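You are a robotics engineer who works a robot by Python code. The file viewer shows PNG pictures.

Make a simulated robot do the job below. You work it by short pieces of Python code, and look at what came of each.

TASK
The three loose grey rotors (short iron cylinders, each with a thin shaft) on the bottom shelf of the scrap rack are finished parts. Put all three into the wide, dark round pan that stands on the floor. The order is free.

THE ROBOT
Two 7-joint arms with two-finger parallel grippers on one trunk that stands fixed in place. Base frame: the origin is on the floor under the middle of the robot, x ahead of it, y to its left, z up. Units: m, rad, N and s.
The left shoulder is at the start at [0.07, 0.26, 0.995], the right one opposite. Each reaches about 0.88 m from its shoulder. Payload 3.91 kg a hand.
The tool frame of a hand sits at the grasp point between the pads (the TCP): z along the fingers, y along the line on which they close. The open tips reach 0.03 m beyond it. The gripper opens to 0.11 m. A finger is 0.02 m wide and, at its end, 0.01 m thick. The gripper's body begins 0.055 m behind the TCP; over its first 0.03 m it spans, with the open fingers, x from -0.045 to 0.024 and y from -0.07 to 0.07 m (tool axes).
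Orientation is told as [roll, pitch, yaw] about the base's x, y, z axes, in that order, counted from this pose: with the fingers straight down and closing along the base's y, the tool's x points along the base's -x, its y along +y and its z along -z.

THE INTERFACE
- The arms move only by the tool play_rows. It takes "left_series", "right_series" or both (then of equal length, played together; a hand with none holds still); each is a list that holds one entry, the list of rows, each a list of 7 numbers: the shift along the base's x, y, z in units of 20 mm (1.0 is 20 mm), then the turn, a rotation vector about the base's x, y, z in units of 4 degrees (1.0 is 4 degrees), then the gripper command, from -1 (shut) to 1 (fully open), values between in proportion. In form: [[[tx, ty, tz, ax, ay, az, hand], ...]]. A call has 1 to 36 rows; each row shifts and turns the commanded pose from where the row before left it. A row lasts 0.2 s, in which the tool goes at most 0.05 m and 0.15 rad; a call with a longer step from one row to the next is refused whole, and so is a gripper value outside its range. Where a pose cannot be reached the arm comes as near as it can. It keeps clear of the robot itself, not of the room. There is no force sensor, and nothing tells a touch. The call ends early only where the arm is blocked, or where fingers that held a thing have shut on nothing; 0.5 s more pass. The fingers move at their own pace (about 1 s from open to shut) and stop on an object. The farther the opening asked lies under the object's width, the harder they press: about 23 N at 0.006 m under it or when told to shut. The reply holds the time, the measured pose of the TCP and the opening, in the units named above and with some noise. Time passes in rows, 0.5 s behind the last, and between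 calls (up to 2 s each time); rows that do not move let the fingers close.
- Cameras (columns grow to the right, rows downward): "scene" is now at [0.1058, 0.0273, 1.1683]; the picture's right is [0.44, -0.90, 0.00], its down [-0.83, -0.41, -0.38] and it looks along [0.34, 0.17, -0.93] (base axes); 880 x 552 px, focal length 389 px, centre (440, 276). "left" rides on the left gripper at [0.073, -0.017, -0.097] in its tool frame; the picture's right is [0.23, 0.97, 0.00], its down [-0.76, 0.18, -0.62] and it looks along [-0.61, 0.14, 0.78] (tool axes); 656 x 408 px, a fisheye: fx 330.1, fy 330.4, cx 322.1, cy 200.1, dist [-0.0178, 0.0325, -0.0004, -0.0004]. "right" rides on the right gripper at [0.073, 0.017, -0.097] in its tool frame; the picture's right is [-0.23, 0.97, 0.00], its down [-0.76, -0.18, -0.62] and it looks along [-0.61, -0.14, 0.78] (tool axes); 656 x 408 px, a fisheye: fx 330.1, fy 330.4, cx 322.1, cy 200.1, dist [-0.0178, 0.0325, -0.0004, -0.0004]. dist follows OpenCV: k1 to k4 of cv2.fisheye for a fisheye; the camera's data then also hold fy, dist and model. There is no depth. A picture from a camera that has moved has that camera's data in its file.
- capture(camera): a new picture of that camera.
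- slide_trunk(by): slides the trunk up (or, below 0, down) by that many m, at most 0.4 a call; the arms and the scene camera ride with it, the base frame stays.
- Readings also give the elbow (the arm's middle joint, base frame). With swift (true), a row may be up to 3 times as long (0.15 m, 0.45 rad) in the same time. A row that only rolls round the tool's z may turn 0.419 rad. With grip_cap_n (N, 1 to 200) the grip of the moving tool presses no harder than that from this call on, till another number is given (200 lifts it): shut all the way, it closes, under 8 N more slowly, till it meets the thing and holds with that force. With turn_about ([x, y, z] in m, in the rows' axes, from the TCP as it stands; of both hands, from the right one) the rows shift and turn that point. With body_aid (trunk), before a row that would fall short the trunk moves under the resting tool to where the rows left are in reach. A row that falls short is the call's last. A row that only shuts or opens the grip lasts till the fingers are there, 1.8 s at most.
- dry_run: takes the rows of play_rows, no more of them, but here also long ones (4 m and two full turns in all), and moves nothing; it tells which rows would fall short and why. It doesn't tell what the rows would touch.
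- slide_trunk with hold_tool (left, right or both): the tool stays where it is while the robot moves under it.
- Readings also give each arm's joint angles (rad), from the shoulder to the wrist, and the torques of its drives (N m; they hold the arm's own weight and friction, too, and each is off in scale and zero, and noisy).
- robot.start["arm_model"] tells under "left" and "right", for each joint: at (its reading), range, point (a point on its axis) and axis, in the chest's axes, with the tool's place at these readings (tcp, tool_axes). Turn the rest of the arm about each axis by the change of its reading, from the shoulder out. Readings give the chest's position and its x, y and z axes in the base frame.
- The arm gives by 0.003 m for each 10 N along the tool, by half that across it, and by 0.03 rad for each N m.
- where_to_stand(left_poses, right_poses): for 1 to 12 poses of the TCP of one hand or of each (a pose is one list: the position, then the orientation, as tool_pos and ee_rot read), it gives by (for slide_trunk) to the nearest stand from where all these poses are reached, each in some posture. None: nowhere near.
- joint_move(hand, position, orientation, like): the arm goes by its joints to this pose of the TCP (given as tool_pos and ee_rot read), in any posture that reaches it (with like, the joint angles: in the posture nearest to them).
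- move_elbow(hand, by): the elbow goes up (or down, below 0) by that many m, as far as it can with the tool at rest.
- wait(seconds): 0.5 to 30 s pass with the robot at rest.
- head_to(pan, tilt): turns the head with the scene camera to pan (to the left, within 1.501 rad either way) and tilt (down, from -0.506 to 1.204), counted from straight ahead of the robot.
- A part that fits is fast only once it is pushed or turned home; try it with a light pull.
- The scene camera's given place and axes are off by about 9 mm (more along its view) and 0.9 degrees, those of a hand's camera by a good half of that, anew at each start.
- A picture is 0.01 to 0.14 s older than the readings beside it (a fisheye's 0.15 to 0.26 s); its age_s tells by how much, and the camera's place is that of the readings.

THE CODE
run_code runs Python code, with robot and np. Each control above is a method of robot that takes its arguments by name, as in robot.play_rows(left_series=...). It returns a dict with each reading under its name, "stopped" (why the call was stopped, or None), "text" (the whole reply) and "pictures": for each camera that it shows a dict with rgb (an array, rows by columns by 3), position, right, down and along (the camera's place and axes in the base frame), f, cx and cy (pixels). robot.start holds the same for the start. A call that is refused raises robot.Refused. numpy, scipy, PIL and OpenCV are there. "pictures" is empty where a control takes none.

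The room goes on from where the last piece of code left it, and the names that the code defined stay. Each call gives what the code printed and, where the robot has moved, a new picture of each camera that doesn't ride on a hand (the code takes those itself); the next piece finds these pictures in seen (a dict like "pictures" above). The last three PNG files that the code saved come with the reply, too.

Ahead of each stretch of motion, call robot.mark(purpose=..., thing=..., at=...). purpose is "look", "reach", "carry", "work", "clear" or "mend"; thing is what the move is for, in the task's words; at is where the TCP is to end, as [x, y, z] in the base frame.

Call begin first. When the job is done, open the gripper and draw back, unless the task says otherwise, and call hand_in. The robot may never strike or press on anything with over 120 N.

Request:
begin()

```text
The code runs in /workdir/runs/start0.
t: 0.0
left_tool_pos: [0.2759, 0.3625, 0.4248]
left_ee_rot: [0.0, -0.002, -0.001]
left_gripper_width: 0.1102
left_joint angles: [-0.182, -0.218, 0.705, 1.918, -0.592, -1.651, -0.141]
left_joint torques: [2.56, 0.67, 0.07, 7.58, -0.04, -0.01, -0.09]
left_elbow: [0.0293, 0.1989, 0.6189]
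right_tool_pos: [0.3109, 0.062, 0.3949]
right_ee_rot: [-0.002, -0.003, 0.001]
right_gripper_width: 0.11
right_joint angles: [0.119, -0.127, -0.881, 1.365, -0.271, -1.536, 1.159]
right_joint torques: [7.18, -9.37, 0.29, 6.67, -0.03, -0.02, -0.14]
right_elbow: [0.1328, -0.1887, 0.6266]
trunk travel left (down, up): [-0.505, 0.435]
chest position: [-0.0008, -0.0004, 0.9952]
chest axes: [[1.0, 0.0, -0.0001], [0.0, 1.0, -0.0001], [0.0001, 0.0001, 1.0]]
head pan, tilt: [0.452, 1.183]
at 0 s; pictures: scene
```

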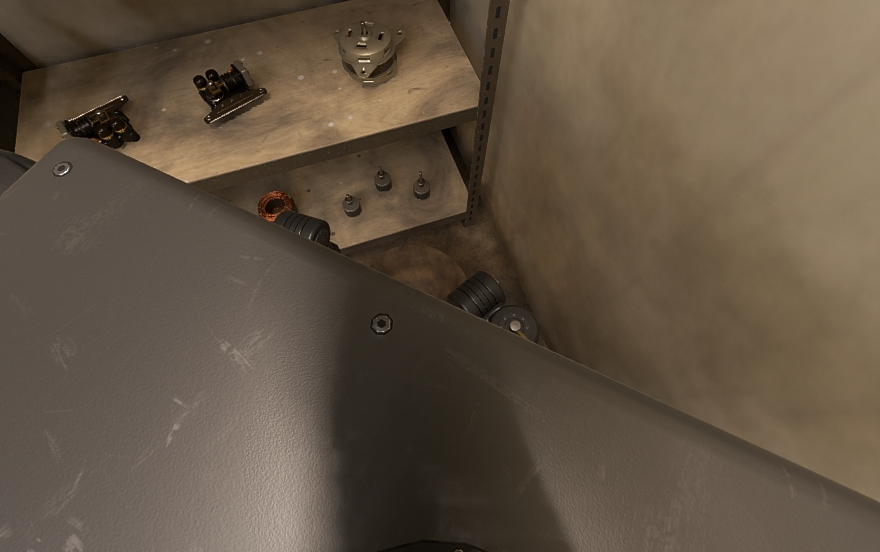

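```python
from PIL import Image
import json
print(robot.start.keys())
print(robot.start['arm_model'])
def save(p,name,s=1):
    im=Image.fromarray(p['rgb'])
    if s!=1: im=im.resize((int(im.width*s),int(im.height*s)),Image.LANCZOS)
    im.save(name)
P={}
for c in ['scene','left','right']:
    r=robot.capture(camera=c)
    p=r['pictures'][c]; P[c]=p
    print(c,{k:v for k,v in p.items() if k!='rgb'})
save(P['left'],'l.png',2);save(P['right'],'r.png',2)
Image.fromarray(P['scene']['rgb'][100:350,220:560]).resize((1360,1000),Image.LANCZOS).save('s.png')
```

```text
dict_keys(['stopped', 'text', 't', 'left_tool_pos', 'left_ee_rot', 'left_gripper_width', 'left_joint angles', 'left_joint torques', 'left_elbow', 'right_tool_pos', 'right_ee_rot', 'right_gripper_width', 'right_joint angles', 'right_joint torques', 'right_elbow', 'trunk travel left (down, up)', 'chest position', 'chest axes', 'head pan, tilt', 'pictures', 'arm_model'])
{'left': {'at': [-0.18221, -0.21852, 0.70441, 1.91829, -0.59132, -1.65178, -0.14102], 'range': [[-1.15192, 2.96706], [-0.40143, 2.56563], [-2.56563, 2.56563], [0.03491, 2.51327], [-1.46608, 1.46608], [-2.00713, 2.00713], [-3.00197, 3.00197]], 'point': [[0.0699, 0.1877, 0.0001], [0.0699, 0.26, 0.0001], [0.0499, 0.2354, -0.1089], [0.0255, 0.1976, -0.3717], [0.1999, 0.3531, -0.387], [0.2764, 0.3639, -0.3807], [0.2764, 0.3639, -0.4357]], 'axis': [[0.0, -1.0, -0.0001], [0.9835, 0.0, -0.1812], [0.1769, 0.2167, 0.9601], [0.6667, -0.7439, 0.0451], [-0.0803, -0.0115, 0.9967], [0.1405, -0.9901, -0.0001], [-0.0001, -0.0001, 1.0]], 'slides': [False, False, False, False, False, False, False], 'tcp': [0.2764, 0.3639, -0.5707], 'tool_axes': [[-1.0, 0.0001, -0.0001], [0.0001, 1.0, 0.0001], [0.0001, 0.0001, -1.0]]}, 'right': {'at': [0.11781, -0.12723, -0.88209, 1.36502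, -0.27035, -1.53624, 1.1589], 'range': [[-1.15192, 2.96706], [-0.40143, 2.56563], [-2.56563, 2.56563], [0.03491, 2.51327], [-1.46608, 1.46608], [-2.00713, 2.00713], [-3.00197, 3.00197]], 'point': [[0.0699, -0.1879, 0.0001], [0.0699, -0.2603, 0.0], [0.0832, -0.2458, -0.1118], [0.1333, -0.1884, -0.3673], [0.2792, -0.0094, -0.4059], [0.3102, 0.0616, -0.4086], [0.3103, 0.0615, -0.4636]], 'axis': [[0.0, -1.0, -0.0001], [-0.9931, 0.0, -0.1176], [0.1167, 0.1271, -0.985], [0.7762, -0.6304, 0.0106], [-0.0124, -0.0321, -0.9994], [0.9163, -0.4004, 0.0015], [0.0014, -0.0005, -1.0]], 'slides': [False, False, False, False, False, False, False], 'tcp': [0.3105, 0.0615, -0.5986], 'tool_axes': [[-1.0, 0.0, -0.0014], [0.0, 1.0, -0.0005], [0.0014, -0.0005, -1.0]]}}
scene {'position': array([0.1058, 0.0273, 1.1683]), 'right': array([ 4.376e-01, -8.992e-01,  1.000e-04]), 'down': array([-0.8324, -0.4051, -0.3782]), 'along': array([ 0.3401,  0.1654, -0.9257]), 'f': 389.2, 'cx': 440.0, 'cy': 276.0, 'age_s': 0.039}
left {'position': array([0.2028, 0.3466, 0.5203]), 'right': array([-0.2262,  0.9741, -0.0019]), 'down': array([0.762 , 0.1782, 0.6225]), 'along': array([ 0.6067,  0.1395, -0.7826]), 'f': 330.1, 'cx': 322.1, 'cy': 200.1, 'fy': 330.4, 'dist': array([-0.0178,  0.0325, -0.0004, -0.0004]), 'model': 'fisheye', 'age_s': 0.246}
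right {'position': array([0.2382, 0.0785, 0.493 ]), 'right': array([ 0.2268,  0.9739, -0.0018]), 'down': array([ 0.7608, -0.176 ,  0.6247]), 'along': array([ 0.6081, -0.143 , -0.7809]), 'f': 330.1, 'cx': 322.1, 'cy': 200.1, 'fy': 330.4, 'dist': array([-0.0178,  0.0325, -0.0004, -0.0004]), 'model': 'fisheye', 'age_s': 0.176}
at 0 s; pictures: l.png, r.png, s.png
```

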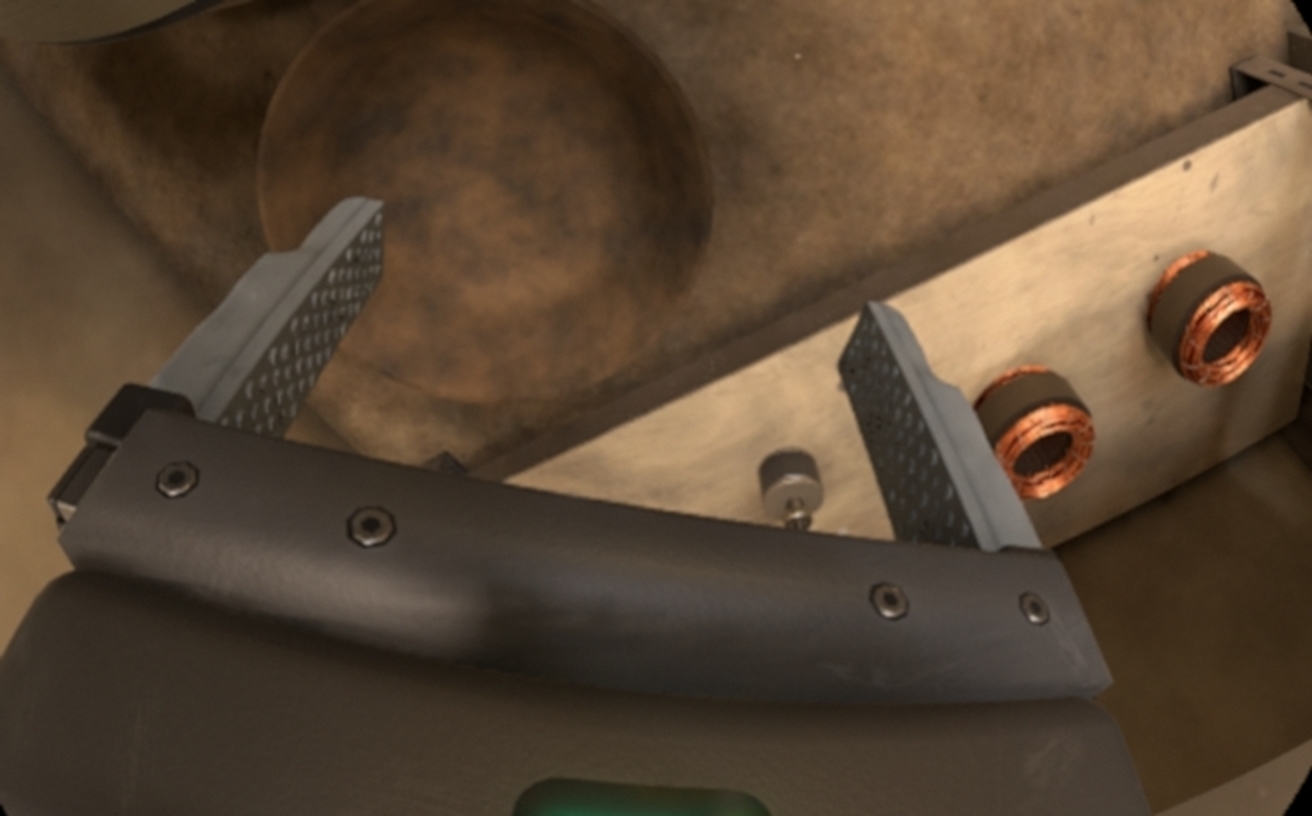

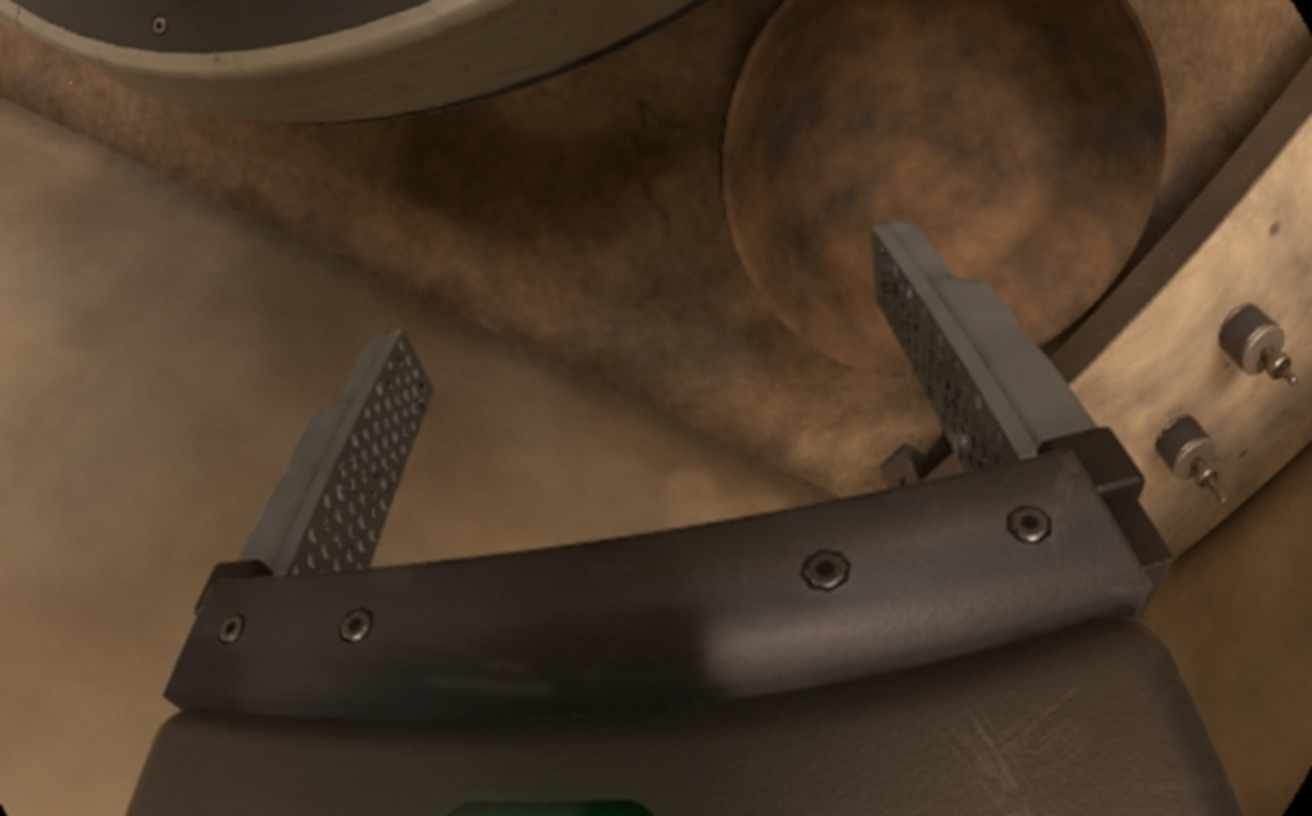

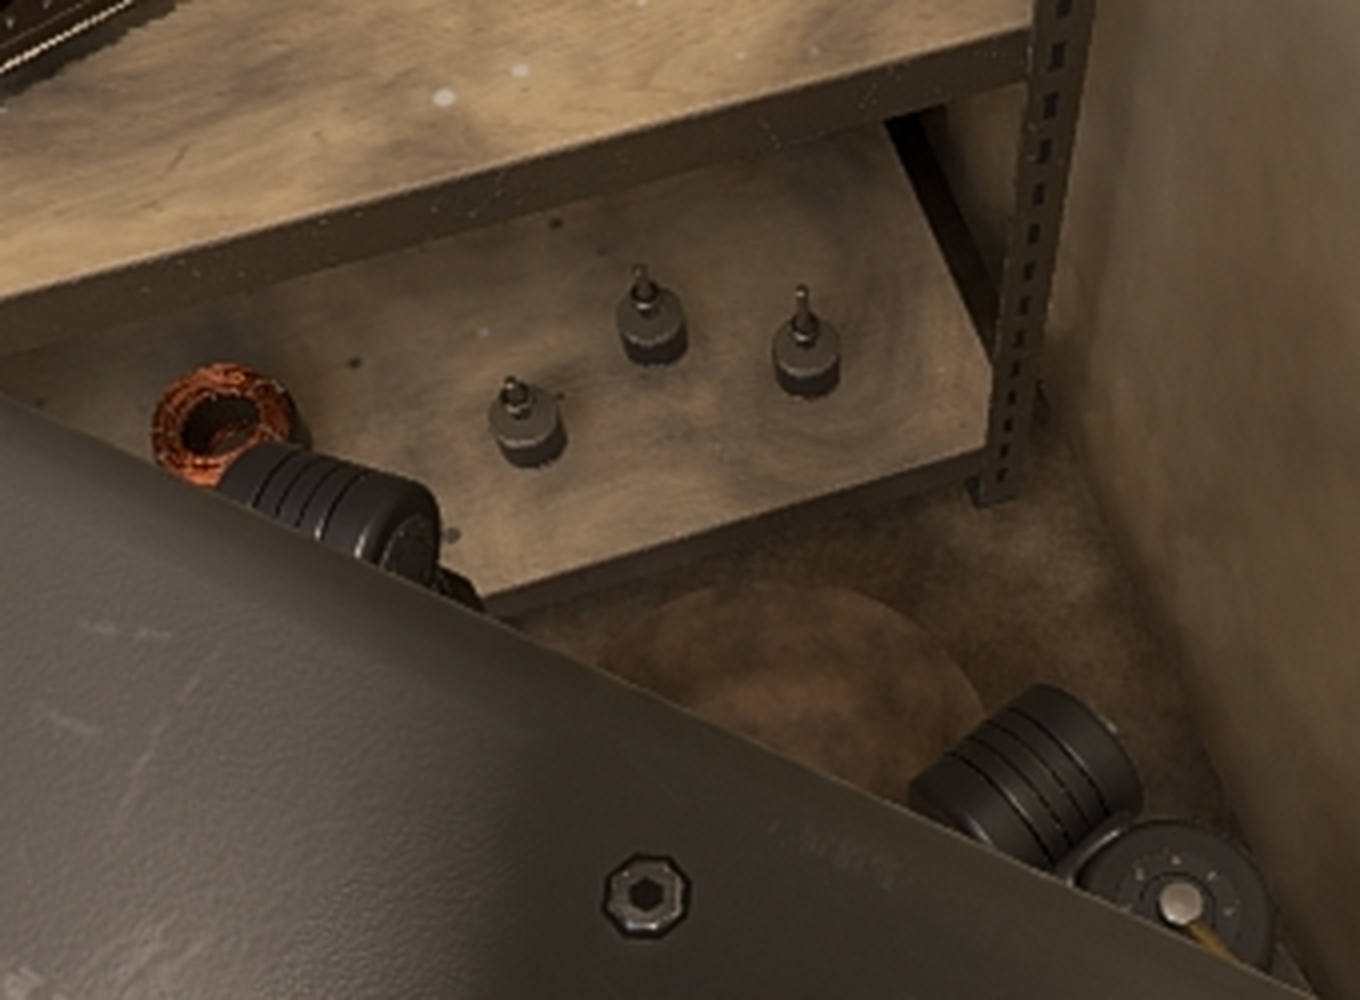

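```python
import cv2
def ray(p,u,v):
    if p.get('model')=='fisheye':
        K=np.array([[p['f'],0,p['cx']],[0,p['fy'],p['cy']],[0,0,1]])
        xd=(u-p['cx'])/p['f']; yd=(v-p['cy'])/p['fy']
        td=np.hypot(xd,yd); k=p['dist']; t=td
        for i in range(20):
            t=td/(1+k[0]*t**2+k[1]*t**4+k[2]*t**6+k[3]*t**8)
        d=np.array([xd/td*np.sin(t),yd/td*np.sin(t),np.cos(t)])
    else:
        d=np.array([(u-p['cx'])/p['f'],(v-p['cy'])/p['f'],1.])
    w=d[0]*np.array(p['right'])+d[1]*np.array(p['down'])+d[2]*np.array(p['along'])
    return np.array(p['position']),w/np.linalg.norm(w)
def proj(p,X):
    d=np.array(X)-p['position']; x,y,z=d@p['right'],d@p['down'],d@p['along']
    if p.get('model')=='fisheye':
        r=np.hypot(x,y); t=np.arctan2(r,z);k=p['dist']
        td=t*(1+k[0]*t**2+k[1]*t**4+k[2]*t**6+k[3]*t**8)
        return np.array([p['cx']+p['f']*td*x/r,p['cy']+p['fy']*td*y/r])
    return np.array([p['cx']+p['f']*x/z,p['cy']+p['f']*y/z])
def tri(*rays):
    A=np.zeros((3,3));b=np.zeros(3)
    for o,d in rays:
        M=np.eye(3)-np.outer(d,d);A+=M;b+=M@o
    X=np.linalg.solve(A,b)
    return X.round(4),[round(float(np.linalg.norm(np.cross(X-o,d))),4) for o,d in rays]
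def atz(r,z):
    o,d=r; return (o+d*(z-o[2])/d[2]).round(4)
S,L,R=P['scene'],P['left'],P['right']
sc=lambda u,v: ray(S,220+u/4-.375,100+v/4-.375)
l2=lambda u,v: ray(L,u/2-.25,v/2-.25)
r2=lambda u,v: ray(R,u/2-.25,v/2-.25)
rs={'A':sc(523,415),'B':sc(650,313),'C':sc(806,347)}
for k in rs:
    print(k,'L',tri(rs[k],l2(793,492)),'R1',tri(rs[k],r2(1265,350)),'R2',tri(rs[k],r2(1196,460)))
print(tri(l2(793,492),r2(1265,350)))
print('foot',tri(sc(990,495),r2(905,465)),tri(sc(990,495),l2(447,462)), atz(sc(990,495),0))
```

```text
A L (array([0.5929, 0.578 , 0.112 ]), [0.0025, 0.0025]) R1 (array([0.5771, 0.5633, 0.1458]), [0.0006, 0.0006]) R2 (array([0.5787, 0.4816, 0.2167]), [0.0553, 0.0553])
B L (array([ 0.9352,  0.7458, -0.2518]), [0.0298, 0.0298]) R1 (array([0.6145, 0.5167, 0.1832]), [0.0627, 0.0627]) R2 (array([0.7008, 0.5211, 0.1479]), [0.0011, 0.0011])
C L (array([ 0.7753,  0.5534, -0.0223]), [0.1116, 0.1116]) R1 (array([0.5229, 0.3477, 0.3181]), [0.0906, 0.0906]) R2 (array([0.625 , 0.3854, 0.2433]), [0.0483, 0.0483])
(array([0.5688, 0.5588, 0.1451]), [0.006, 0.006])
foot (array([0.7251, 0.2306, 0.0465]), [0.0013, 0.0013]) (array([ 0.7581,  0.2395, -0.0136]), [0.0008, 0.0008]) [0.7512 0.2377 0.    ]
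at 0 s; pictures: none, as the robot has not moved
```

```python
for z in (0.08,0.10,0.12):
    print('z',z)
    print(' front S',atz(sc(490,595),z),atz(sc(985,447),z))
    print(' front L',atz(l2(505,481),z),atz(l2(890,300),z),atz(l2(1300,100),z))
    print(' front R',atz(r2(1072,383),z),atz(r2(1310,118),z))
    print(' back L',atz(l2(1050,545),z),atz(l2(1298,422),z),'R',atz(r2(1175,556),z),atz(r2(1310,440),z))
    print(' side S',atz(sc(885,122),z),atz(sc(992,368),z))
for z in (0.5,0.55,0.6,0.65,0.7):
    print(z,atz(ray(S,190,181),z),atz(ray(S,478,106),z),atz(ray(S,22,72),z),atz(ray(S,15,150),z), atz(ray(S,350,2),z))
print('wall',atz(sc(1060,440),0),atz(sc(1240,830),0),atz(r2(0,100),0),atz(r2(420,300),0),atz(r2(830,497),0))
panL=[(258,180),(265,130),(300,60),(340,15),(620,5),(680,80),(712,170),(710,235),(680,305),(480,402),(400,385),(268,240)]
panR=[(724,170),(735,100),(780,10),(1130,5),(1160,80),(1165,150),(1145,230),(1100,300),(1050,342),(860,370),(790,325),(740,250)]
panS=[(600,665),(650,615),(700,590),(770,581),(850,594),(920,630),(965,680),(985,720)]
from scipy.optimize import least_squares
rr=[l2(*q) for q in panL]+[r2(*q) for q in panR]+[sc(*q) for q in panS]
def f(x): return [np.linalg.norm((o+d*(x[2]-o[2])/d[2])[:2]-x[:2])-x[3] for o,d in rr]
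s=least_squares(f,[.45,.3,.06,.17]);print(s.x,np.round(s.fun,3))
```

```text
z 0.08
 front S [0.4559 0.5361 0.08  ] [0.7458 0.2453 0.08  ]
 front L [0.6714 0.3161 0.08  ] [0.3993 0.5928 0.08  ] [0.081  0.9131 0.08  ]
 front R [0.6276 0.3878 0.08  ] [0.3875 0.6246 0.08  ]
 back L [0.6533 0.9718 0.08  ] [0.3822 1.276  0.08  ] R [0.9977 0.6626 0.08  ] [0.8216 0.8409 0.08  ]
 side S [1.0124 0.4649 0.08  ] [0.8173 0.2716 0.08  ]
z 0.1
 front S [0.4494 0.5268 0.1   ] [0.734  0.2413 0.1   ]
 front L [0.6501 0.3174 0.1   ] [0.3904 0.5817 0.1   ] [0.0866 0.8873 0.1   ]
 front R [0.6088 0.3729 0.1   ] [0.3803 0.5982 0.1   ]
 back L [0.6329 0.9434 0.1   ] [0.374  1.2338 0.1   ] R [0.961  0.6343 0.1   ] [0.7934 0.804  0.1   ]
 side S [0.9958 0.4568 0.1   ] [0.8043 0.2671 0.1   ]
z 0.12
 front S [0.443  0.5174 0.12  ] [0.7222 0.2373 0.12  ]
 front L [0.6288 0.3188 0.12  ] [0.3815 0.5705 0.12  ] [0.0921 0.8616 0.12  ]
 front R [0.5899 0.3579 0.12  ] [0.3731 0.5717 0.12  ]
 back L [0.6124 0.915  0.12  ] [0.3659 1.1916 0.12  ] R [0.9242 0.606  0.12  ] [0.7651 0.7671 0.12  ]
 side S [0.9791 0.4488 0.12  ] [0.7912 0.2626 0.12  ]
0.5 [0.316  0.7024 0.5   ] [0.7617 0.251  0.5   ] [0.3873 1.2613 0.5   ] [0.2154 1.0908 0.5   ] [0.9418 0.6946 0.5   ]
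0.55 [0.3003 0.6519 0.55  ] [0.7127 0.2343 0.55  ] [0.3662 1.169  0.55  ] [0.2072 1.0112 0.55  ] [0.8792 0.6447 0.55  ]
0.6 [0.2846 0.6013 0.6   ] [0.6636 0.2175 0.6   ] [0.3451 1.0767 0.6   ] [0.199  0.9317 0.6   ] [0.8167 0.5948 0.6   ]
0.65 [0.2688 0.5508 0.65  ] [0.6145 0.2008 0.65  ] [0.3241 0.9843 0.65  ] [0.1908 0.8521 0.65  ] [0.7541 0.5449 0.65  ]
0.7 [0.2531 0.5003 0.7   ] [0.5654 0.184  0.7   ] [0.303 0.892 0.7  ] [0.1826 0.7725 0.7   ] [0.6916 0.4949 0.7   ]
wall [0.8278 0.2055 0.    ] [ 0.5633 -0.0632  0.    ] [ 0.1095 -0.5449  0.    ] [ 0.465  -0.1809  0.    ] [0.8043 0.1601 0.    ]
[0.40295205 0.26497886 0.09509379 0.17094337] [-0.001 -0.001 -0.001  0.002  0.011  0.005  0.002 -0.001 -0.005 -0.007
 -0.004 -0.002 -0.    -0.003 -0.004 -0.005 -0.004 -0.001  0.003  0.007
  0.008  0.007  0.003  0.001 -0.008 -0.001  0.001 -0.    -0.001  0.001
 -0.    -0.001]
at 0 s; pictures: none, as the robot has not moved
```

```python
def crop(p,u0,v0,w,h,s,name,g=1.0):
    a=p['rgb'][v0:v0+h,u0:u0+w].astype(float)/255
    a=(a**g*255).astype(np.uint8)
    Image.fromarray(a).resize((w*s,h*s),Image.BICUBIC).save(name)
def avg(c,n=6):
    ps=[robot.capture(camera=c)['pictures'][c] for i in range(n)]
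    p=dict(ps[-1]); p['rgb']=np.mean([q['rgb'] for q in ps],0).round().astype(np.uint8)
    for k in ('position','right','down','along'): p[k]=np.mean([q[k] for q in ps],0)
    return p
S,L,R=avg('scene'),avg('left'),avg('right')
crop(S,330,155,110,70,12,'s.png',.7)
crop(R,560,140,96,120,9,'r.png',.8)
crop(L,360,210,70,70,12,'l.png',.8)
print(S['position'],L['position'],R['position'])
```

```text
[0.1058 0.0273 1.1683] [0.2028 0.3466 0.5203] [0.2382 0.0785 0.493 ]
at 0 s; pictures: s.png, r.png, l.png
```

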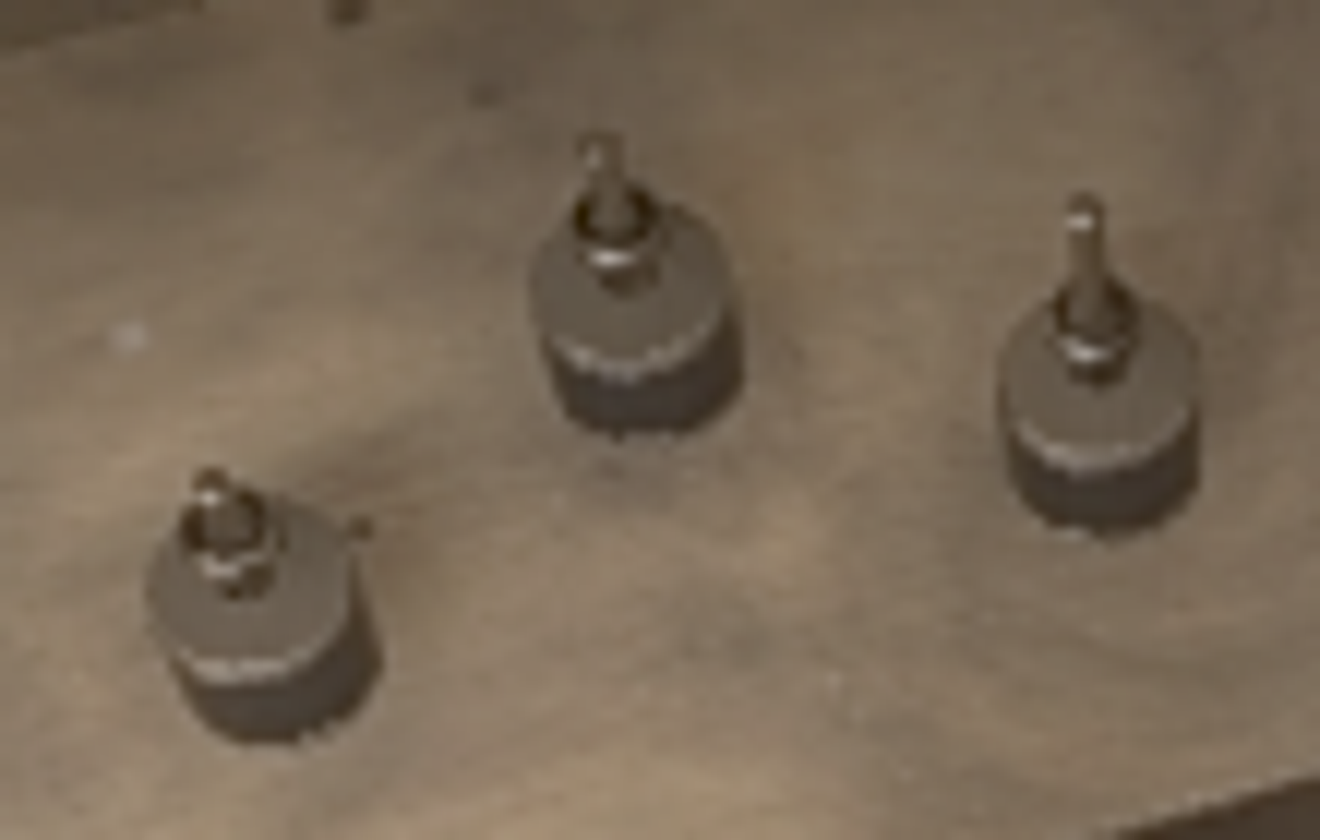

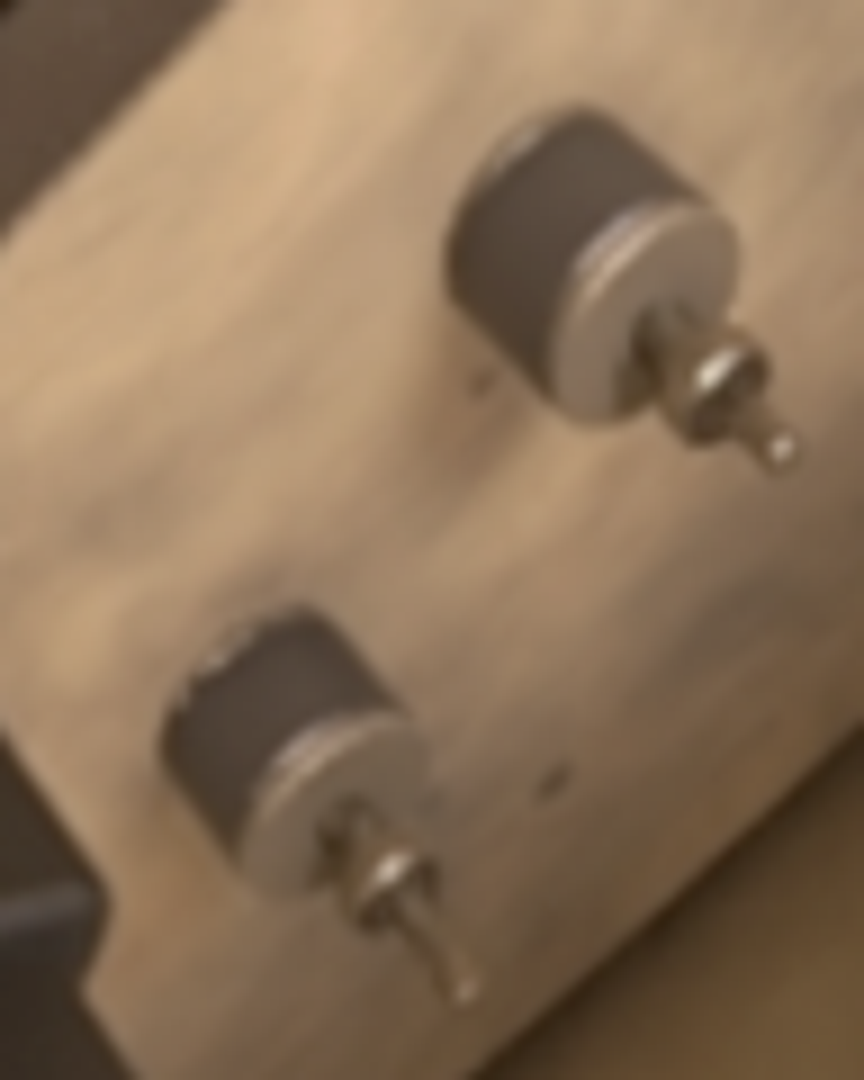

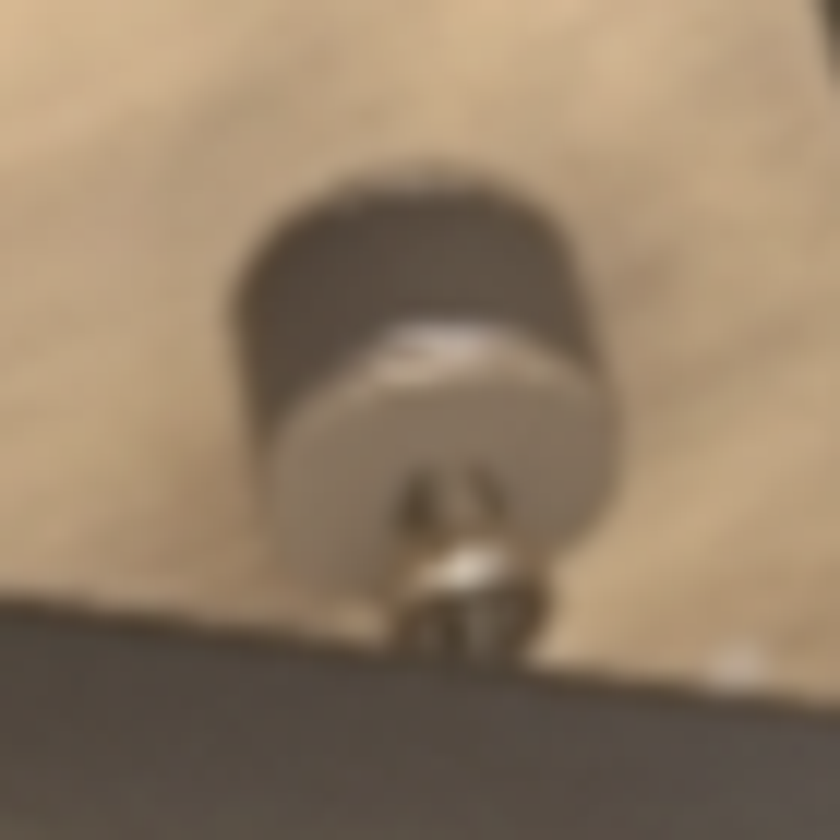

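```python
def cr(p,u0,v0,s): return lambda u,v: ray(p,u0+(u+.5)/s-.5,v0+(v+.5)/s-.5)
s_=cr(S,330,155,12); r_=cr(R,560,140,9); l_=cr(L,360,210,12)
def zline(r,xy):
    o,d=r; t=((np.array(xy)-o[:2])@d[:2])/(d[:2]@d[:2]); return round(o[2]+t*d[2],4)
A=tri(s_(250,585),r_(648,315))[0];B=tri(s_(630,283),r_(335,808))[0]
print('A',A,'tip',tri(s_(210,485),r_(783,452)),'B',B,'tip',tri(s_(597,148),r_(463,992)))
print('A L',atz(l_(445,475),.14),atz(r_(648,315),.14),atz(s_(250,585),.14))
C=atz(s_(1098,378),.145);print('C',C,zline(s_(1082,210),C[:2]))
print('base A',zline(r_(537,205),A[:2]),zline(r_(783,452),A[:2]),'B',zline(r_(250,692),B[:2]),zline(r_(463,992),B[:2]))
print('dia',np.linalg.norm(atz(s_(997,380),.145)-atz(s_(1200,375),.145)),np.linalg.norm(atz(l_(270,510),.14)-atz(l_(622,440),.14)),np.linalg.norm(atz(s_(528,290),.145)-atz(s_(733,275),.145)))
def atplane(r,c=0.975):
    o,d=r; return (o+d*(c-o[0]-o[1])/(d[0]+d[1])).round(4)
print('beam',atplane(sc(0,357)),atplane(sc(1030,85)),atplane(sc(0,300)),atplane(sc(1030,27)))
print('post',atplane(sc(985,447)),atplane(sc(1022,447)),atplane(sc(1035,27)),atplane(sc(1092,27)))
```

```text
A [0.5788 0.5649 0.143 ] tip (array([0.5797, 0.5658, 0.1865]), [0.0001, 0.0001]) B [0.7023 0.5219 0.1447] tip (array([0.7033, 0.5227, 0.1993]), [0.0004, 0.0004])
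A L [0.5732 0.5634 0.14  ] [0.5813 0.5692 0.14  ] [0.5806 0.5662 0.14  ]
C [0.7298 0.397  0.145 ] 0.2153
base A 0.1043 0.1871 B 0.1066 0.2
dia 0.05304865691042514 0.051842260753173226 0.054004907184440176
beam [0.3305 0.6445 0.49  ] [0.7351 0.2399 0.4849] [0.3447 0.6303 0.5289] [0.7322 0.2428 0.5282]
post [0.7337 0.2413 0.1004] [0.7571 0.2179 0.0829] [0.7343 0.2407 0.5273] [0.7589 0.2161 0.5163]
at 0 s; pictures: none, as the robot has not moved
```

```python
from scipy.spatial.transform import Rotation as Rot
for z in (0.05,0.1,0.15,0.2,0.25,0.3):
    print(z,'R',[tuple(atz(r2(*q),z)[:2].round(3).tolist()) for q in [(0,35),(100,95),(300,122),(450,105),(600,55),(705,0)]],'L',[tuple(atz(l2(*q),z)[:2].round(3).tolist()) for q in [(0,42),(100,38),(230,0)]])
    print('    top',[tuple(atz(r2(*q),z)[:2].round(3).tolist()) for q in [(30,0),(100,40),(200,55),(330,35),(430,0)]])
R0=np.diag([-1.,1,-1])
def ori(tilt,yaw): return [0,-np.radians(tilt),np.radians(yaw)]
def Rm(e): return Rot.from_euler('xyz',e).as_matrix()@R0
print(Rm(ori(45,30)))
poses=[[.572,.560,.14]+ori(45,35),[.695,.517,.14]+ori(45,28),[.722,.394,.14]+ori(45,22),[.45,.27,.04]+ori(45,10),[.42,.33,.04]+ori(45,25),[.44,.3,.2]+ori(45,20)]
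print(robot.where_to_stand(left_poses=poses)['text'])
for p in poses: print(robot.where_to_stand(left_poses=[p])['text'])
```

```text
0.05 R [(0.076, -0.444), (0.176, -0.36), (0.274, -0.188), (0.301, -0.074), (0.296, 0.034), (0.275, 0.108)] L [(0.298, -0.229), (0.297, -0.095), (0.266, 0.042)]
    top [(0.07, -0.391), (0.137, -0.335), (0.192, -0.248), (0.223, -0.14), (0.227, -0.063)]
0.1 R [(0.094, -0.385), (0.183, -0.31), (0.27, -0.158), (0.294, -0.056), (0.29, 0.039), (0.271, 0.105)] L [(0.288, -0.168), (0.287, -0.048), (0.259, 0.075)]
    top [(0.089, -0.338), (0.148, -0.288), (0.197, -0.211), (0.225, -0.115), (0.228, -0.047)]
0.15 R [(0.112, -0.326), (0.19, -0.261), (0.266, -0.128), (0.287, -0.039), (0.283, 0.044), (0.267, 0.102)] L [(0.278, -0.106), (0.277, -0.001), (0.252, 0.107)]
    top [(0.108, -0.285), (0.16, -0.242), (0.202, -0.174), (0.226, -0.09), (0.229, -0.031)]
0.2 R [(0.131, -0.267), (0.197, -0.212), (0.262, -0.098), (0.28, -0.022), (0.277, 0.049), (0.262, 0.098)] L [(0.267, -0.045), (0.267, 0.046), (0.246, 0.14)]
    top [(0.127, -0.232), (0.171, -0.195), (0.208, -0.137), (0.228, -0.066), (0.23, -0.015)]
0.25 R [(0.149, -0.208), (0.204, -0.162), (0.258, -0.068), (0.273, -0.005), (0.27, 0.054), (0.258, 0.095)] L [(0.257, 0.016), (0.257, 0.093), (0.239, 0.172)]
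    top [(0.146, -0.179), (0.183, -0.148), (0.213, -0.1), (0.23, -0.041), (0.232, 0.001)]
0.3 R [(0.167, -0.149), (0.211, -0.112), (0.254, -0.038), (0.266, 0.012), (0.264, 0.059), (0.254, 0.092)] L [(0.247, 0.077), (0.247, 0.14), (0.232, 0.204)]
    top [(0.165, -0.126), (0.194, -0.102), (0.218, -0.064), (0.232, -0.017), (0.233, 0.017)]
[[-6.12372436e-01 -5.00000000e-01  6.12372436e-01]
 [-3.53553391e-01  8.66025404e-01  3.53553391e-01]
 [-7.07106781e-01  2.77555756e-17 -7.07106781e-01]]
by: -0.5
by: -0.4
by: -0.5
by: -0.5
by: -0.4
by: -0.4
by: -0.2
at 0 s; pictures: scene
```

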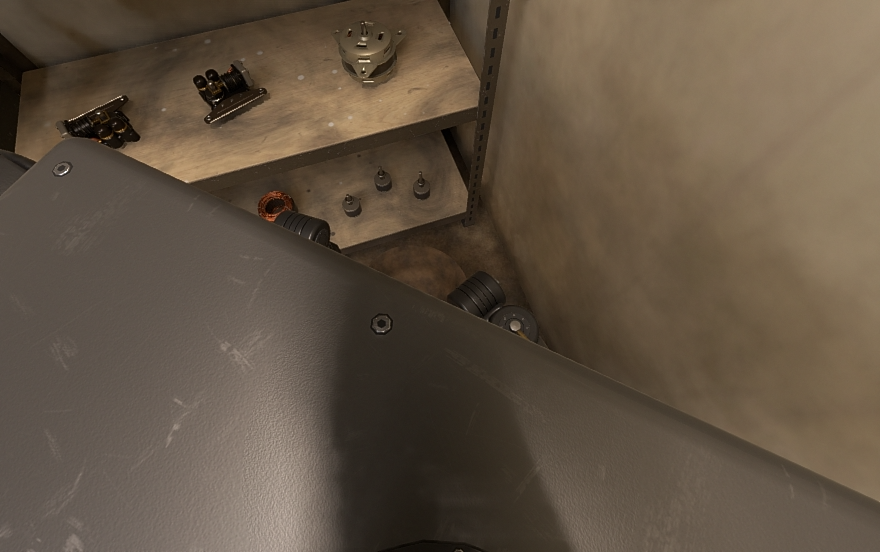

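```python
AM=robot.start['arm_model']
def fk(h,q,cz):
    m=AM[h];T=np.eye(4);pts=[]
    for i in range(7):
        p=np.array(m['point'][i]);a=np.array(m['axis'][i]);a=a/np.linalg.norm(a)
        pts.append(T[:3,:3]@p+T[:3,3])
        Rr=Rot.from_rotvec(a*(q[i]-m['at'][i])).as_matrix()
        Ti=np.eye(4);Ti[:3,:3]=Rr;Ti[:3,3]=p-Rr@p;T=T@Ti
    o=np.array([0,0,cz])
    return T[:3,:3]@np.array(m['tcp'])+T[:3,3]+o,T[:3,:3]@np.array(m['tool_axes']).T,np.array(pts)+o
def ik(h,pos,Rt,cz,q0,w=0.01):
    rg=np.array(AM[h]['range'])
    def f(q):
        p,Rr,_=fk(h,q,cz)
        return np.r_[p-pos,0.3*Rot.from_matrix(Rr@Rt.T).as_rotvec(),w*(q-q0)]
    s=least_squares(f,np.clip(q0,rg[:,0]+1e-3,rg[:,1]-1e-3),bounds=(rg[:,0],rg[:,1]))
    return s.x,np.linalg.norm(s.fun[:6]),fk(h,s.x,cz)[2]
np.set_printoptions(precision=3,suppress=True,linewidth=160)
for cz in (0.62,0.58,0.54):
    print('cz',cz)
    for p in poses:
        q,e,pts=ik('left',np.array(p[:3]),Rm(p[3:]),cz,np.array(AM['left']['at']),.003)
        print(np.array(p[:3]),q,round(e,4),'elb',pts[3],'w',pts[4],pts[5])
for tp,e in [([.31,.062,.60],ori(0,0)),([.36,0.0,.65],ori(30,0)),([.38,-.05,.68],ori(35,30)),([.40,-.02,.70],ori(45,40)),([.36,-.02,.65],ori(25,20))]:
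    q,er,pts=ik('right',np.array(tp),Rm(e),.995,np.array(AM['right']['at']),.003)
    print(tp,q,round(er,4),'elb',pts[3],'w',pts[4],pts[5])
```

```text
cz 0.62
[0.572 0.56  0.14 ] [ 0.276  0.117  0.508  1.396  0.144 -0.903 -0.073] 0.0001 elb [0.198 0.319 0.268] w [0.401 0.435 0.265] [0.462 0.483 0.274]
[0.695 0.517 0.14 ] [ 0.572  0.159  0.358  0.928  0.159 -0.722 -0.078] 0.0001 elb [0.296 0.33  0.323] w [0.51  0.414 0.279] [0.576 0.454 0.274]
[0.722 0.394 0.14 ] [ 0.572  0.016  0.2    0.969  0.286 -0.727 -0.113] 0.0001 elb [0.3   0.272 0.319] w [0.528 0.31  0.279] [0.597 0.344 0.274]
[0.45 0.27 0.04] [-0.144 -0.401  0.45   1.671 -0.039 -0.628 -0.427] 0.0001 elb [0.047 0.125 0.266] w [0.248 0.215 0.189] [0.318 0.247 0.174]
[0.42 0.33 0.04] [-0.16  -0.401  0.496  1.709  0.111 -0.584 -0.347] 0.0001 elb [0.041 0.126 0.266] w [0.237 0.229 0.192] [0.298 0.273 0.174]
[0.44 0.3  0.2 ] [-0.115 -0.401  0.151  2.181  0.74  -1.026 -0.843] 0.0004 elb [0.06  0.116 0.269] w [0.274 0.187 0.331] [0.314 0.254 0.334]
cz 0.58
[0.572 0.56  0.14 ] [ 0.263  0.16   0.448  1.511  0.154 -1.033 -0.016] 0.0001 elb [0.194 0.334 0.229] w [0.401 0.439 0.255] [0.462 0.483 0.274]
[0.695 0.517 0.14 ] [ 0.552  0.175  0.307  1.078  0.168 -0.865 -0.043] 0.0001 elb [0.29  0.335 0.28 ] w [0.509 0.416 0.268] [0.576 0.454 0.274]
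[0.722 0.394 0.14 ] [ 0.556  0.045  0.122  1.113  0.312 -0.874 -0.078] 0.0001 elb [0.295 0.281 0.275] w [0.528 0.311 0.268] [0.597 0.344 0.274]
[0.45 0.27 0.04] [-0.174 -0.401  0.381  1.815  0.019 -0.748 -0.425] 0.0001 elb [0.037 0.123 0.228] w [0.248 0.213 0.181] [0.318 0.247 0.174]
[0.42 0.33 0.04] [-0.188 -0.401  0.424  1.853  0.187 -0.703 -0.371] 0.0001 elb [0.032 0.124 0.228] w [0.238 0.225 0.183] [0.298 0.273 0.174]
[0.44 0.3  0.2 ] [ 0.017  0.281  0.002  2.287 -1.343 -1.602  1.78 ] 0.0007 elb [0.107 0.365 0.217] w [0.3   0.33  0.345] [0.314 0.254 0.335]
cz 0.54
[0.572 0.56  0.14 ] [ 0.256  0.223  0.389  1.611  0.127 -1.16   0.08 ] 0.0001 elb [0.191 0.355 0.193] w [0.4   0.446 0.246] [0.462 0.483 0.274]
[0.695 0.517 0.14 ] [ 0.547  0.207  0.253  1.197  0.162 -0.996  0.01 ] 0.0001 elb [0.287 0.345 0.241] w [0.509 0.419 0.258] [0.576 0.454 0.274]
[0.722 0.394 0.14 ] [ 0.556  0.098  0.033  1.23   0.318 -1.014 -0.008] 0.0001 elb [0.295 0.298 0.237] w [0.528 0.315 0.257] [0.597 0.344 0.274]
[0.45 0.27 0.04] [-0.186 -0.401  0.318  1.946  0.096 -0.867 -0.454] 0.0001 elb [0.034 0.121 0.189] w [0.25  0.209 0.172] [0.318 0.247 0.174]
[0.42 0.33 0.04] [-0.197 -0.401  0.361  1.984  0.288 -0.819 -0.434] 0.0001 elb [0.029 0.122 0.189] w [0.241 0.221 0.175] [0.298 0.273 0.174]
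[0.44 0.3  0.2 ] [ 0.01  -0.073  0.34   2.395 -1.185 -1.632  1.14 ] 0.0004 elb [0.103 0.243 0.162] w [0.271 0.314 0.308] [0.314 0.254 0.335]
[0.31, 0.062, 0.6] [ 0.128 -0.171 -0.918  1.885 -0.003 -2.007  0.932] 0.0404 elb [ 0.136 -0.172  0.632] w [0.265 0.002 0.722] [0.305 0.055 0.76 ]
[0.36, 0.0, 0.65] [ 0.463  0.138 -1.25   2.194 -0.032 -2.007  1.282] 0.0159 elb [ 0.248 -0.283  0.66 ] w [ 0.269 -0.074  0.763] [ 0.269 -0.008  0.804]
[0.38, -0.05, 0.68] [ 0.097  0.069 -0.698  2.412 -0.008 -1.841  0.212] 0.0001 elb [ 0.13  -0.267  0.62 ] w [ 0.252 -0.142  0.777] [ 0.286 -0.104  0.836]
[0.4, -0.02, 0.7] [ 0.048 -0.031 -0.669  2.387  0.252 -1.661 -0.268] 0.0003 elb [ 0.112 -0.229  0.619] w [ 0.247 -0.121  0.777] [ 0.297 -0.106  0.834]
[0.36, -0.02, 0.65] [ 0.12  -0.017 -0.759  2.284 -0.254 -1.994  0.634] 0.0001 elb [ 0.138 -0.232  0.623] w [ 0.263 -0.1    0.769] [ 0.285 -0.047  0.822]
at 0 s; pictures: none, as the robot has not moved
```

```python
poses=[[.572,.560,.14]+ori(45,35),[.695,.517,.14]+ori(45,28),[.722,.394,.14]+ori(45,15),[.47,.25,.04]+ori(45,-5),[.42,.33,.04]+ori(45,0),[.46,.3,.18]+ori(45,0),[.44,.44,.24]+ori(45,25)]
for cz in (0.70,0.68,0.66):
    print('cz',cz)
    for p in poses:
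        q,e,pts=ik('left',np.array(p[:3]),Rm(p[3:]),cz,np.array([.2,.2,.3,1.4,0,-.9,0]),.003)
        print(np.array(p[:3]),q,round(e,4),'elb',pts[3],'w',pts[4],pts[5])
tt=lambda p:round((p[0]-p[1])*.7071,3)
for tp,e in [([.40,.04,.55],[.2,-.15,0]),([.43,.04,.57],[.25,-.25,0]),([.42,.03,.57],[.3,-.2,0]),([.44,.06,.58],[.3,-.25,0]),([.40,.02,.55],[.25,-.15,0]),([.38,.02,.52],[.0,0,0])]:
    q,er,pts=ik('right',np.array(tp),Rm(e),.995,np.array(AM['right']['at']),.003)
    print(tp,q,round(er,4),'elb',pts[3],'w',pts[4],pts[5],'t',tt(pts[3]),tt(pts[4]),tt(pts[5]),tt(tp))
```

```text
cz 0.7
[0.572 0.56  0.14 ] [ 0.266  0.194  0.399  1.097  0.093 -0.642  0.118] 0.0 elb [0.194 0.345 0.352] w [0.396 0.444 0.286] [0.462 0.483 0.274]
[0.695 0.517 0.14 ] [ 0.729  0.243  0.238  0.319  0.098 -0.3    0.09 ] 0.0006 elb [0.336 0.358 0.448] w [0.514 0.424 0.311] [0.576 0.454 0.275]
[0.722 0.394 0.14 ] [ 0.656  0.099  0.183  0.519  0.07  -0.394 -0.011] 0.0002 elb [0.323 0.303 0.421] w [0.523 0.34  0.304] [0.592 0.359 0.274]
[0.47 0.25 0.04] [-0.102 -0.031  0.081  1.284 -0.114 -0.401 -0.093] 0.0 elb [0.062 0.251 0.321] w [0.264 0.265 0.204] [0.336 0.262 0.174]
[0.42 0.33 0.04] [-0.215  0.042  0.204  1.371 -0.208 -0.374  0.001] 0.0 elb [0.019 0.282 0.325] w [0.215 0.33  0.205] [0.286 0.33  0.174]
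[0.46 0.3  0.18] [-0.22   0.015  0.152  1.857 -0.207 -0.847  0.086] 0.0 elb [0.017 0.27  0.324] w [0.248 0.305 0.31 ] [0.326 0.3   0.314]
[0.44 0.44 0.24] [-0.179  0.011  0.384  2.    -0.025 -1.054  0.118] 0.0 elb [0.031 0.276 0.323] w [0.247 0.359 0.354] [0.318 0.383 0.374]
cz 0.68
[0.572 0.56  0.14 ] [ 0.252  0.191  0.4    1.183  0.096 -0.715  0.113] 0.0 elb [0.19  0.344 0.33 ] w [0.395 0.443 0.28 ] [0.462 0.483 0.274]
[0.695 0.517 0.14 ] [ 0.637  0.22   0.26   0.576  0.106 -0.464  0.071] 0.0002 elb [0.313 0.35  0.403] w [0.51  0.422 0.299] [0.576 0.454 0.274]
[0.722 0.394 0.14 ] [ 0.603  0.091  0.176  0.689  0.074 -0.512 -0.008] 0.0001 elb [0.309 0.3   0.388] w [0.52  0.34  0.295] [0.592 0.359 0.274]
[0.47 0.25 0.04] [-0.127 -0.03   0.075  1.38  -0.115 -0.471 -0.08 ] 0.0 elb [0.053 0.251 0.301] w [0.263 0.265 0.198] [0.336 0.262 0.174]
[0.42 0.33 0.04] [-0.241  0.042  0.205  1.463 -0.217 -0.439  0.022] 0.0 elb [0.009 0.282 0.306] w [0.213 0.331 0.201] [0.286 0.33  0.174]
[0.46 0.3  0.18] [-0.219  0.02   0.157  1.921 -0.234 -0.909  0.118] 0.0 elb [0.018 0.272 0.304] w [0.249 0.307 0.305] [0.326 0.3   0.314]
[0.44 0.44 0.24] [-0.167  0.011  0.398  2.056 -0.048 -1.12   0.127] 0.0 elb [0.035 0.276 0.302] w [0.249 0.361 0.349] [0.318 0.383 0.374]
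cz 0.66
[0.572 0.56  0.14 ] [ 0.242  0.19   0.401  1.261  0.099 -0.783  0.107] 0.0 elb [0.186 0.343 0.309] w [0.395 0.443 0.275] [0.462 0.483 0.274]
[0.695 0.517 0.14 ] [ 0.595  0.211  0.261  0.724  0.11  -0.57   0.067] 0.0001 elb [0.301 0.347 0.372] w [0.508 0.421 0.291] [0.576 0.454 0.274]
[0.722 0.394 0.14 ] [ 0.572  0.088  0.169  0.813  0.078 -0.605 -0.006] 0.0001 elb [0.3   0.298 0.36 ] w [0.519 0.339 0.288] [0.592 0.359 0.274]
[0.47 0.25 0.04] [-0.148 -0.029  0.07   1.468 -0.117 -0.538 -0.067] 0.0 elb [0.045 0.251 0.281] w [0.261 0.266 0.193] [0.336 0.262 0.174]
[0.42 0.33 0.04] [-0.262  0.043  0.206  1.55  -0.228 -0.502  0.045] 0.0 elb [0.001 0.283 0.287] w [0.211 0.332 0.196] [0.286 0.33  0.174]
[0.46 0.3  0.18] [-0.215  0.026  0.165  1.982 -0.272 -0.971  0.158] 0.0 elb [0.019 0.275 0.284] w [0.25  0.31  0.301] [0.326 0.3   0.314]
[0.44 0.44 0.24] [-0.148  0.003  0.424  2.109 -0.088 -1.188  0.138] 0.0001 elb [0.042 0.274 0.282] w [0.25  0.362 0.344] [0.318 0.383 0.374]
[0.4, 0.04, 0.55] [ 0.087 -0.231 -0.531  1.801 -0.296 -1.772  0.807] 0.0001 elb [ 0.128 -0.158  0.634] w [ 0.324 -0.048  0.701] [0.372 0.002 0.734] t 0.203 0.263 0.262 0.255
[0.43, 0.04, 0.57] [ 0.12  -0.233 -0.497  1.819 -0.325 -1.706  0.785] 0.0001 elb [ 0.141 -0.159  0.636] w [ 0.338 -0.057  0.712] [ 0.384 -0.007  0.748] t 0.212 0.279 0.277 0.276
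[0.42, 0.03, 0.57] [ 0.053 -0.299 -0.384  1.86  -0.302 -1.736  0.635] 0.0001 elb [ 0.118 -0.138  0.639] w [ 0.329 -0.066  0.711] [ 0.384 -0.026  0.748] t 0.181 0.279 0.29 0.276
[0.44, 0.06, 0.58] [ 0.137 -0.291 -0.46   1.78  -0.342 -1.685  0.765] 0.0001 elb [ 0.146 -0.139  0.644] w [ 0.347 -0.044  0.719] [0.395 0.004 0.756] t 0.201 0.277 0.277 0.269
[0.4, 0.02, 0.55] [ 0.027 -0.257 -0.421  1.858 -0.291 -1.758  0.674] 0.0001 elb [ 0.108 -0.152  0.633] w [ 0.317 -0.069  0.698] [ 0.372 -0.027  0.732] t 0.184 0.274 0.282 0.269
[0.38, 0.02, 0.52] [ 0.135 -0.206 -0.598  1.684 -0.27  -1.924  0.876] 0.0 elb [ 0.145 -0.166  0.635] w [ 0.333 -0.036  0.683] [0.38 0.02 0.71] t 0.219 0.261 0.255 0.255
at 0 s; pictures: none, as the robot has not moved
```

```python
from scipy.ndimage import gaussian_filter1d
st=robot.start
def cur(h): return np.array(st[h+'_tool_pos']),np.array(st[h+'_ee_rot'])
gv=lambda w: float(np.clip(w/0.055-1,-1,1))
def plan(h,wps,g0,g1=None,step=0.03,n=None,sm=0.012,start=None):
    p0,e0=cur(h) if start is None else start
    W=np.array([np.r_[p0,e0]]+[np.array(w,float) for w in wps])
    d=np.maximum(np.linalg.norm(np.diff(W[:,:3],axis=0),axis=1),0.3*np.linalg.norm(np.diff(W[:,3:],axis=0),axis=1))
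    s=np.r_[0,np.cumsum(d)];N=600;ss=np.linspace(0,s[-1],N)
    D=np.array([np.interp(ss,s,W[:,i]) for i in range(6)]).T
    E=np.vstack([2*D[0]-D[:0:-1],D,2*D[-1]-D[-2::-1]])
    D=gaussian_filter1d(E,min(sm/(s[-1]/N),100),axis=0)[N-1:2*N-1]
    if n is None: n=max(3,int(np.ceil(s[-1]/step))+3)
    v=np.minimum(1,np.minimum((np.arange(n)+.7)/2.5,(np.arange(n)[::-1]+.6)/4));u=np.r_[0,np.cumsum(v)]/v.sum()
    Q=np.array([np.interp(u*s[-1],ss,D[:,i]) for i in range(6)]).T
    g1=g0 if g1 is None else g1
    rows=[]
    for i in range(n):
        rv=(Rot.from_euler('xyz',Q[i+1,3:])*Rot.from_euler('xyz',Q[i,3:]).inv()).as_rotvec()
        rows.append([*((Q[i+1,:3]-Q[i,:3])/.02).tolist(),*(np.degrees(rv)/4).tolist(),float(g0+(g1-g0)*(i+1)/n)])
    return rows
def show(r):
    global st
    st=r;print(r['text'])
rl=plan('left',[[.42,.44,.31]+ori(45,22)],1,gv(.09),n=12)
rr_=plan('right',[[.43,.04,.58,.25,-.25,0]],1,n=12)
print(np.abs(np.array(rl)).max(0))
print(robot.dry_run(left_series=[rl],right_series=[rr_])['text'])
for cz in (.995,.675):
    print(ik('left',np.array([.42,.44,.31]),Rm(ori(45,22)),cz,np.array([.0,.1,.3,1.4,0,-.9,0]),.003))
```

```text
[0.795 0.428 0.634 0.344 1.236 0.608 0.97 ]
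every row is in reach
(array([-0.11 ,  0.045,  0.368,  1.169, -0.044, -0.296,  0.086]), np.float64(4.3675416248609986e-05), array([[0.07 , 0.188, 0.995],
       [0.07 , 0.26 , 0.995],
       [0.058, 0.265, 0.882],
       [0.057, 0.288, 0.617],
       [0.231, 0.366, 0.481],
       [0.295, 0.39 , 0.444],
       [0.332, 0.404, 0.406]]))
(array([-0.187,  0.78 ,  0.103,  2.28 , -1.006, -1.219,  1.808]), np.float64(0.0012707037230376892), array([[0.07 , 0.188, 0.675],
       [0.07 , 0.26 , 0.675],
       [0.055, 0.34 , 0.596],
       [0.051, 0.528, 0.407],
       [0.262, 0.453, 0.474],
       [0.295, 0.39 , 0.443],
       [0.331, 0.404, 0.404]]))
at 0 s; pictures: scene
```

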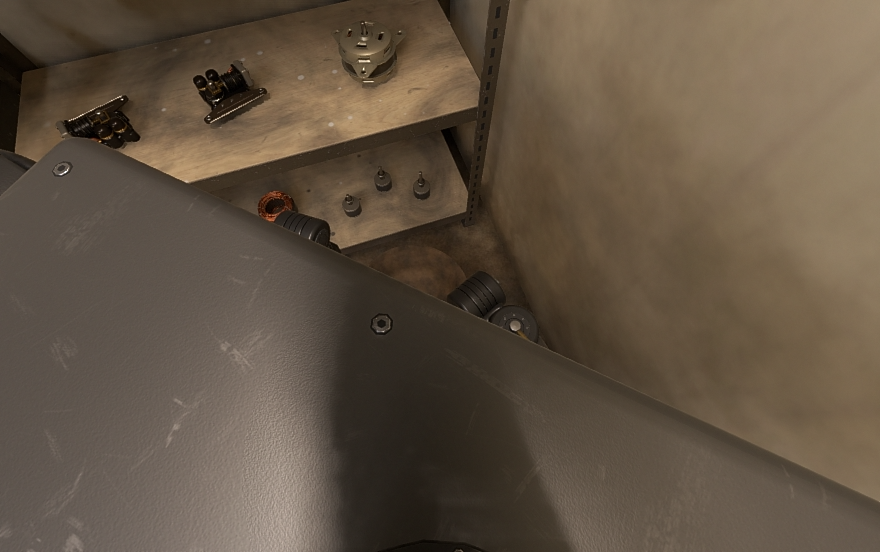

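```python
robot.mark(purpose='reach',thing='first rotor',at=[.42,.44,.31])
show(robot.play_rows(left_series=[rl],right_series=[rr_]))
L1=avg('left',3);R1=avg('right',3)
def saveup(p,name,s=2,g=.8):
    a=((p['rgb']/255.)**g*255).astype(np.uint8)
    Image.fromarray(a).resize((a.shape[1]*s,a.shape[0]*s),Image.BICUBIC).save(name)
saveup(L1,'l.png');saveup(R1,'r.png')
```

```text
t: 4.4
left_tool_pos: [0.4206, 0.4417, 0.3086]
left_ee_rot: [0.004, -0.782, 0.382]
left_gripper_width: 0.0891
left_joint angles: [-0.049, -0.063, 0.616, 1.162, -0.155, -0.314, -0.136]
left_joint torques: [5.89, 2.51, 0.51, 6.9, -0.24, 0.66, -0.09]
left_elbow: [0.0744, 0.2543, 0.618]
right_tool_pos: [0.4295, 0.0397, 0.5797]
right_ee_rot: [0.247, -0.245, 0.001]
right_gripper_width: 0.11
right_joint angles: [0.215, -0.131, -0.771, 1.841, 0.363, -1.751, 0.41]
right_joint torques: [10.39, -8.06, 0.49, 5.85, -0.15, 0.32, -0.05]
right_elbow: [0.1698, -0.1899, 0.6356]
left joints allow a turn about the tool's z of: [5.411, -1.396]
right joints allow a turn about the tool's z of: [3.142, 0.0]
trunk travel left (down, up): [-0.505, 0.435]
chest position: [-0.0008, -0.0003, 0.995]
chest axes: [[1.0, 0.0, -0.0001], [0.0, 1.0, -0.0002], [0.0001, 0.0002, 1.0]]
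head pan, tilt: [0.452, 1.183]
at 4 s; pictures: scene, l.png, r.png
```

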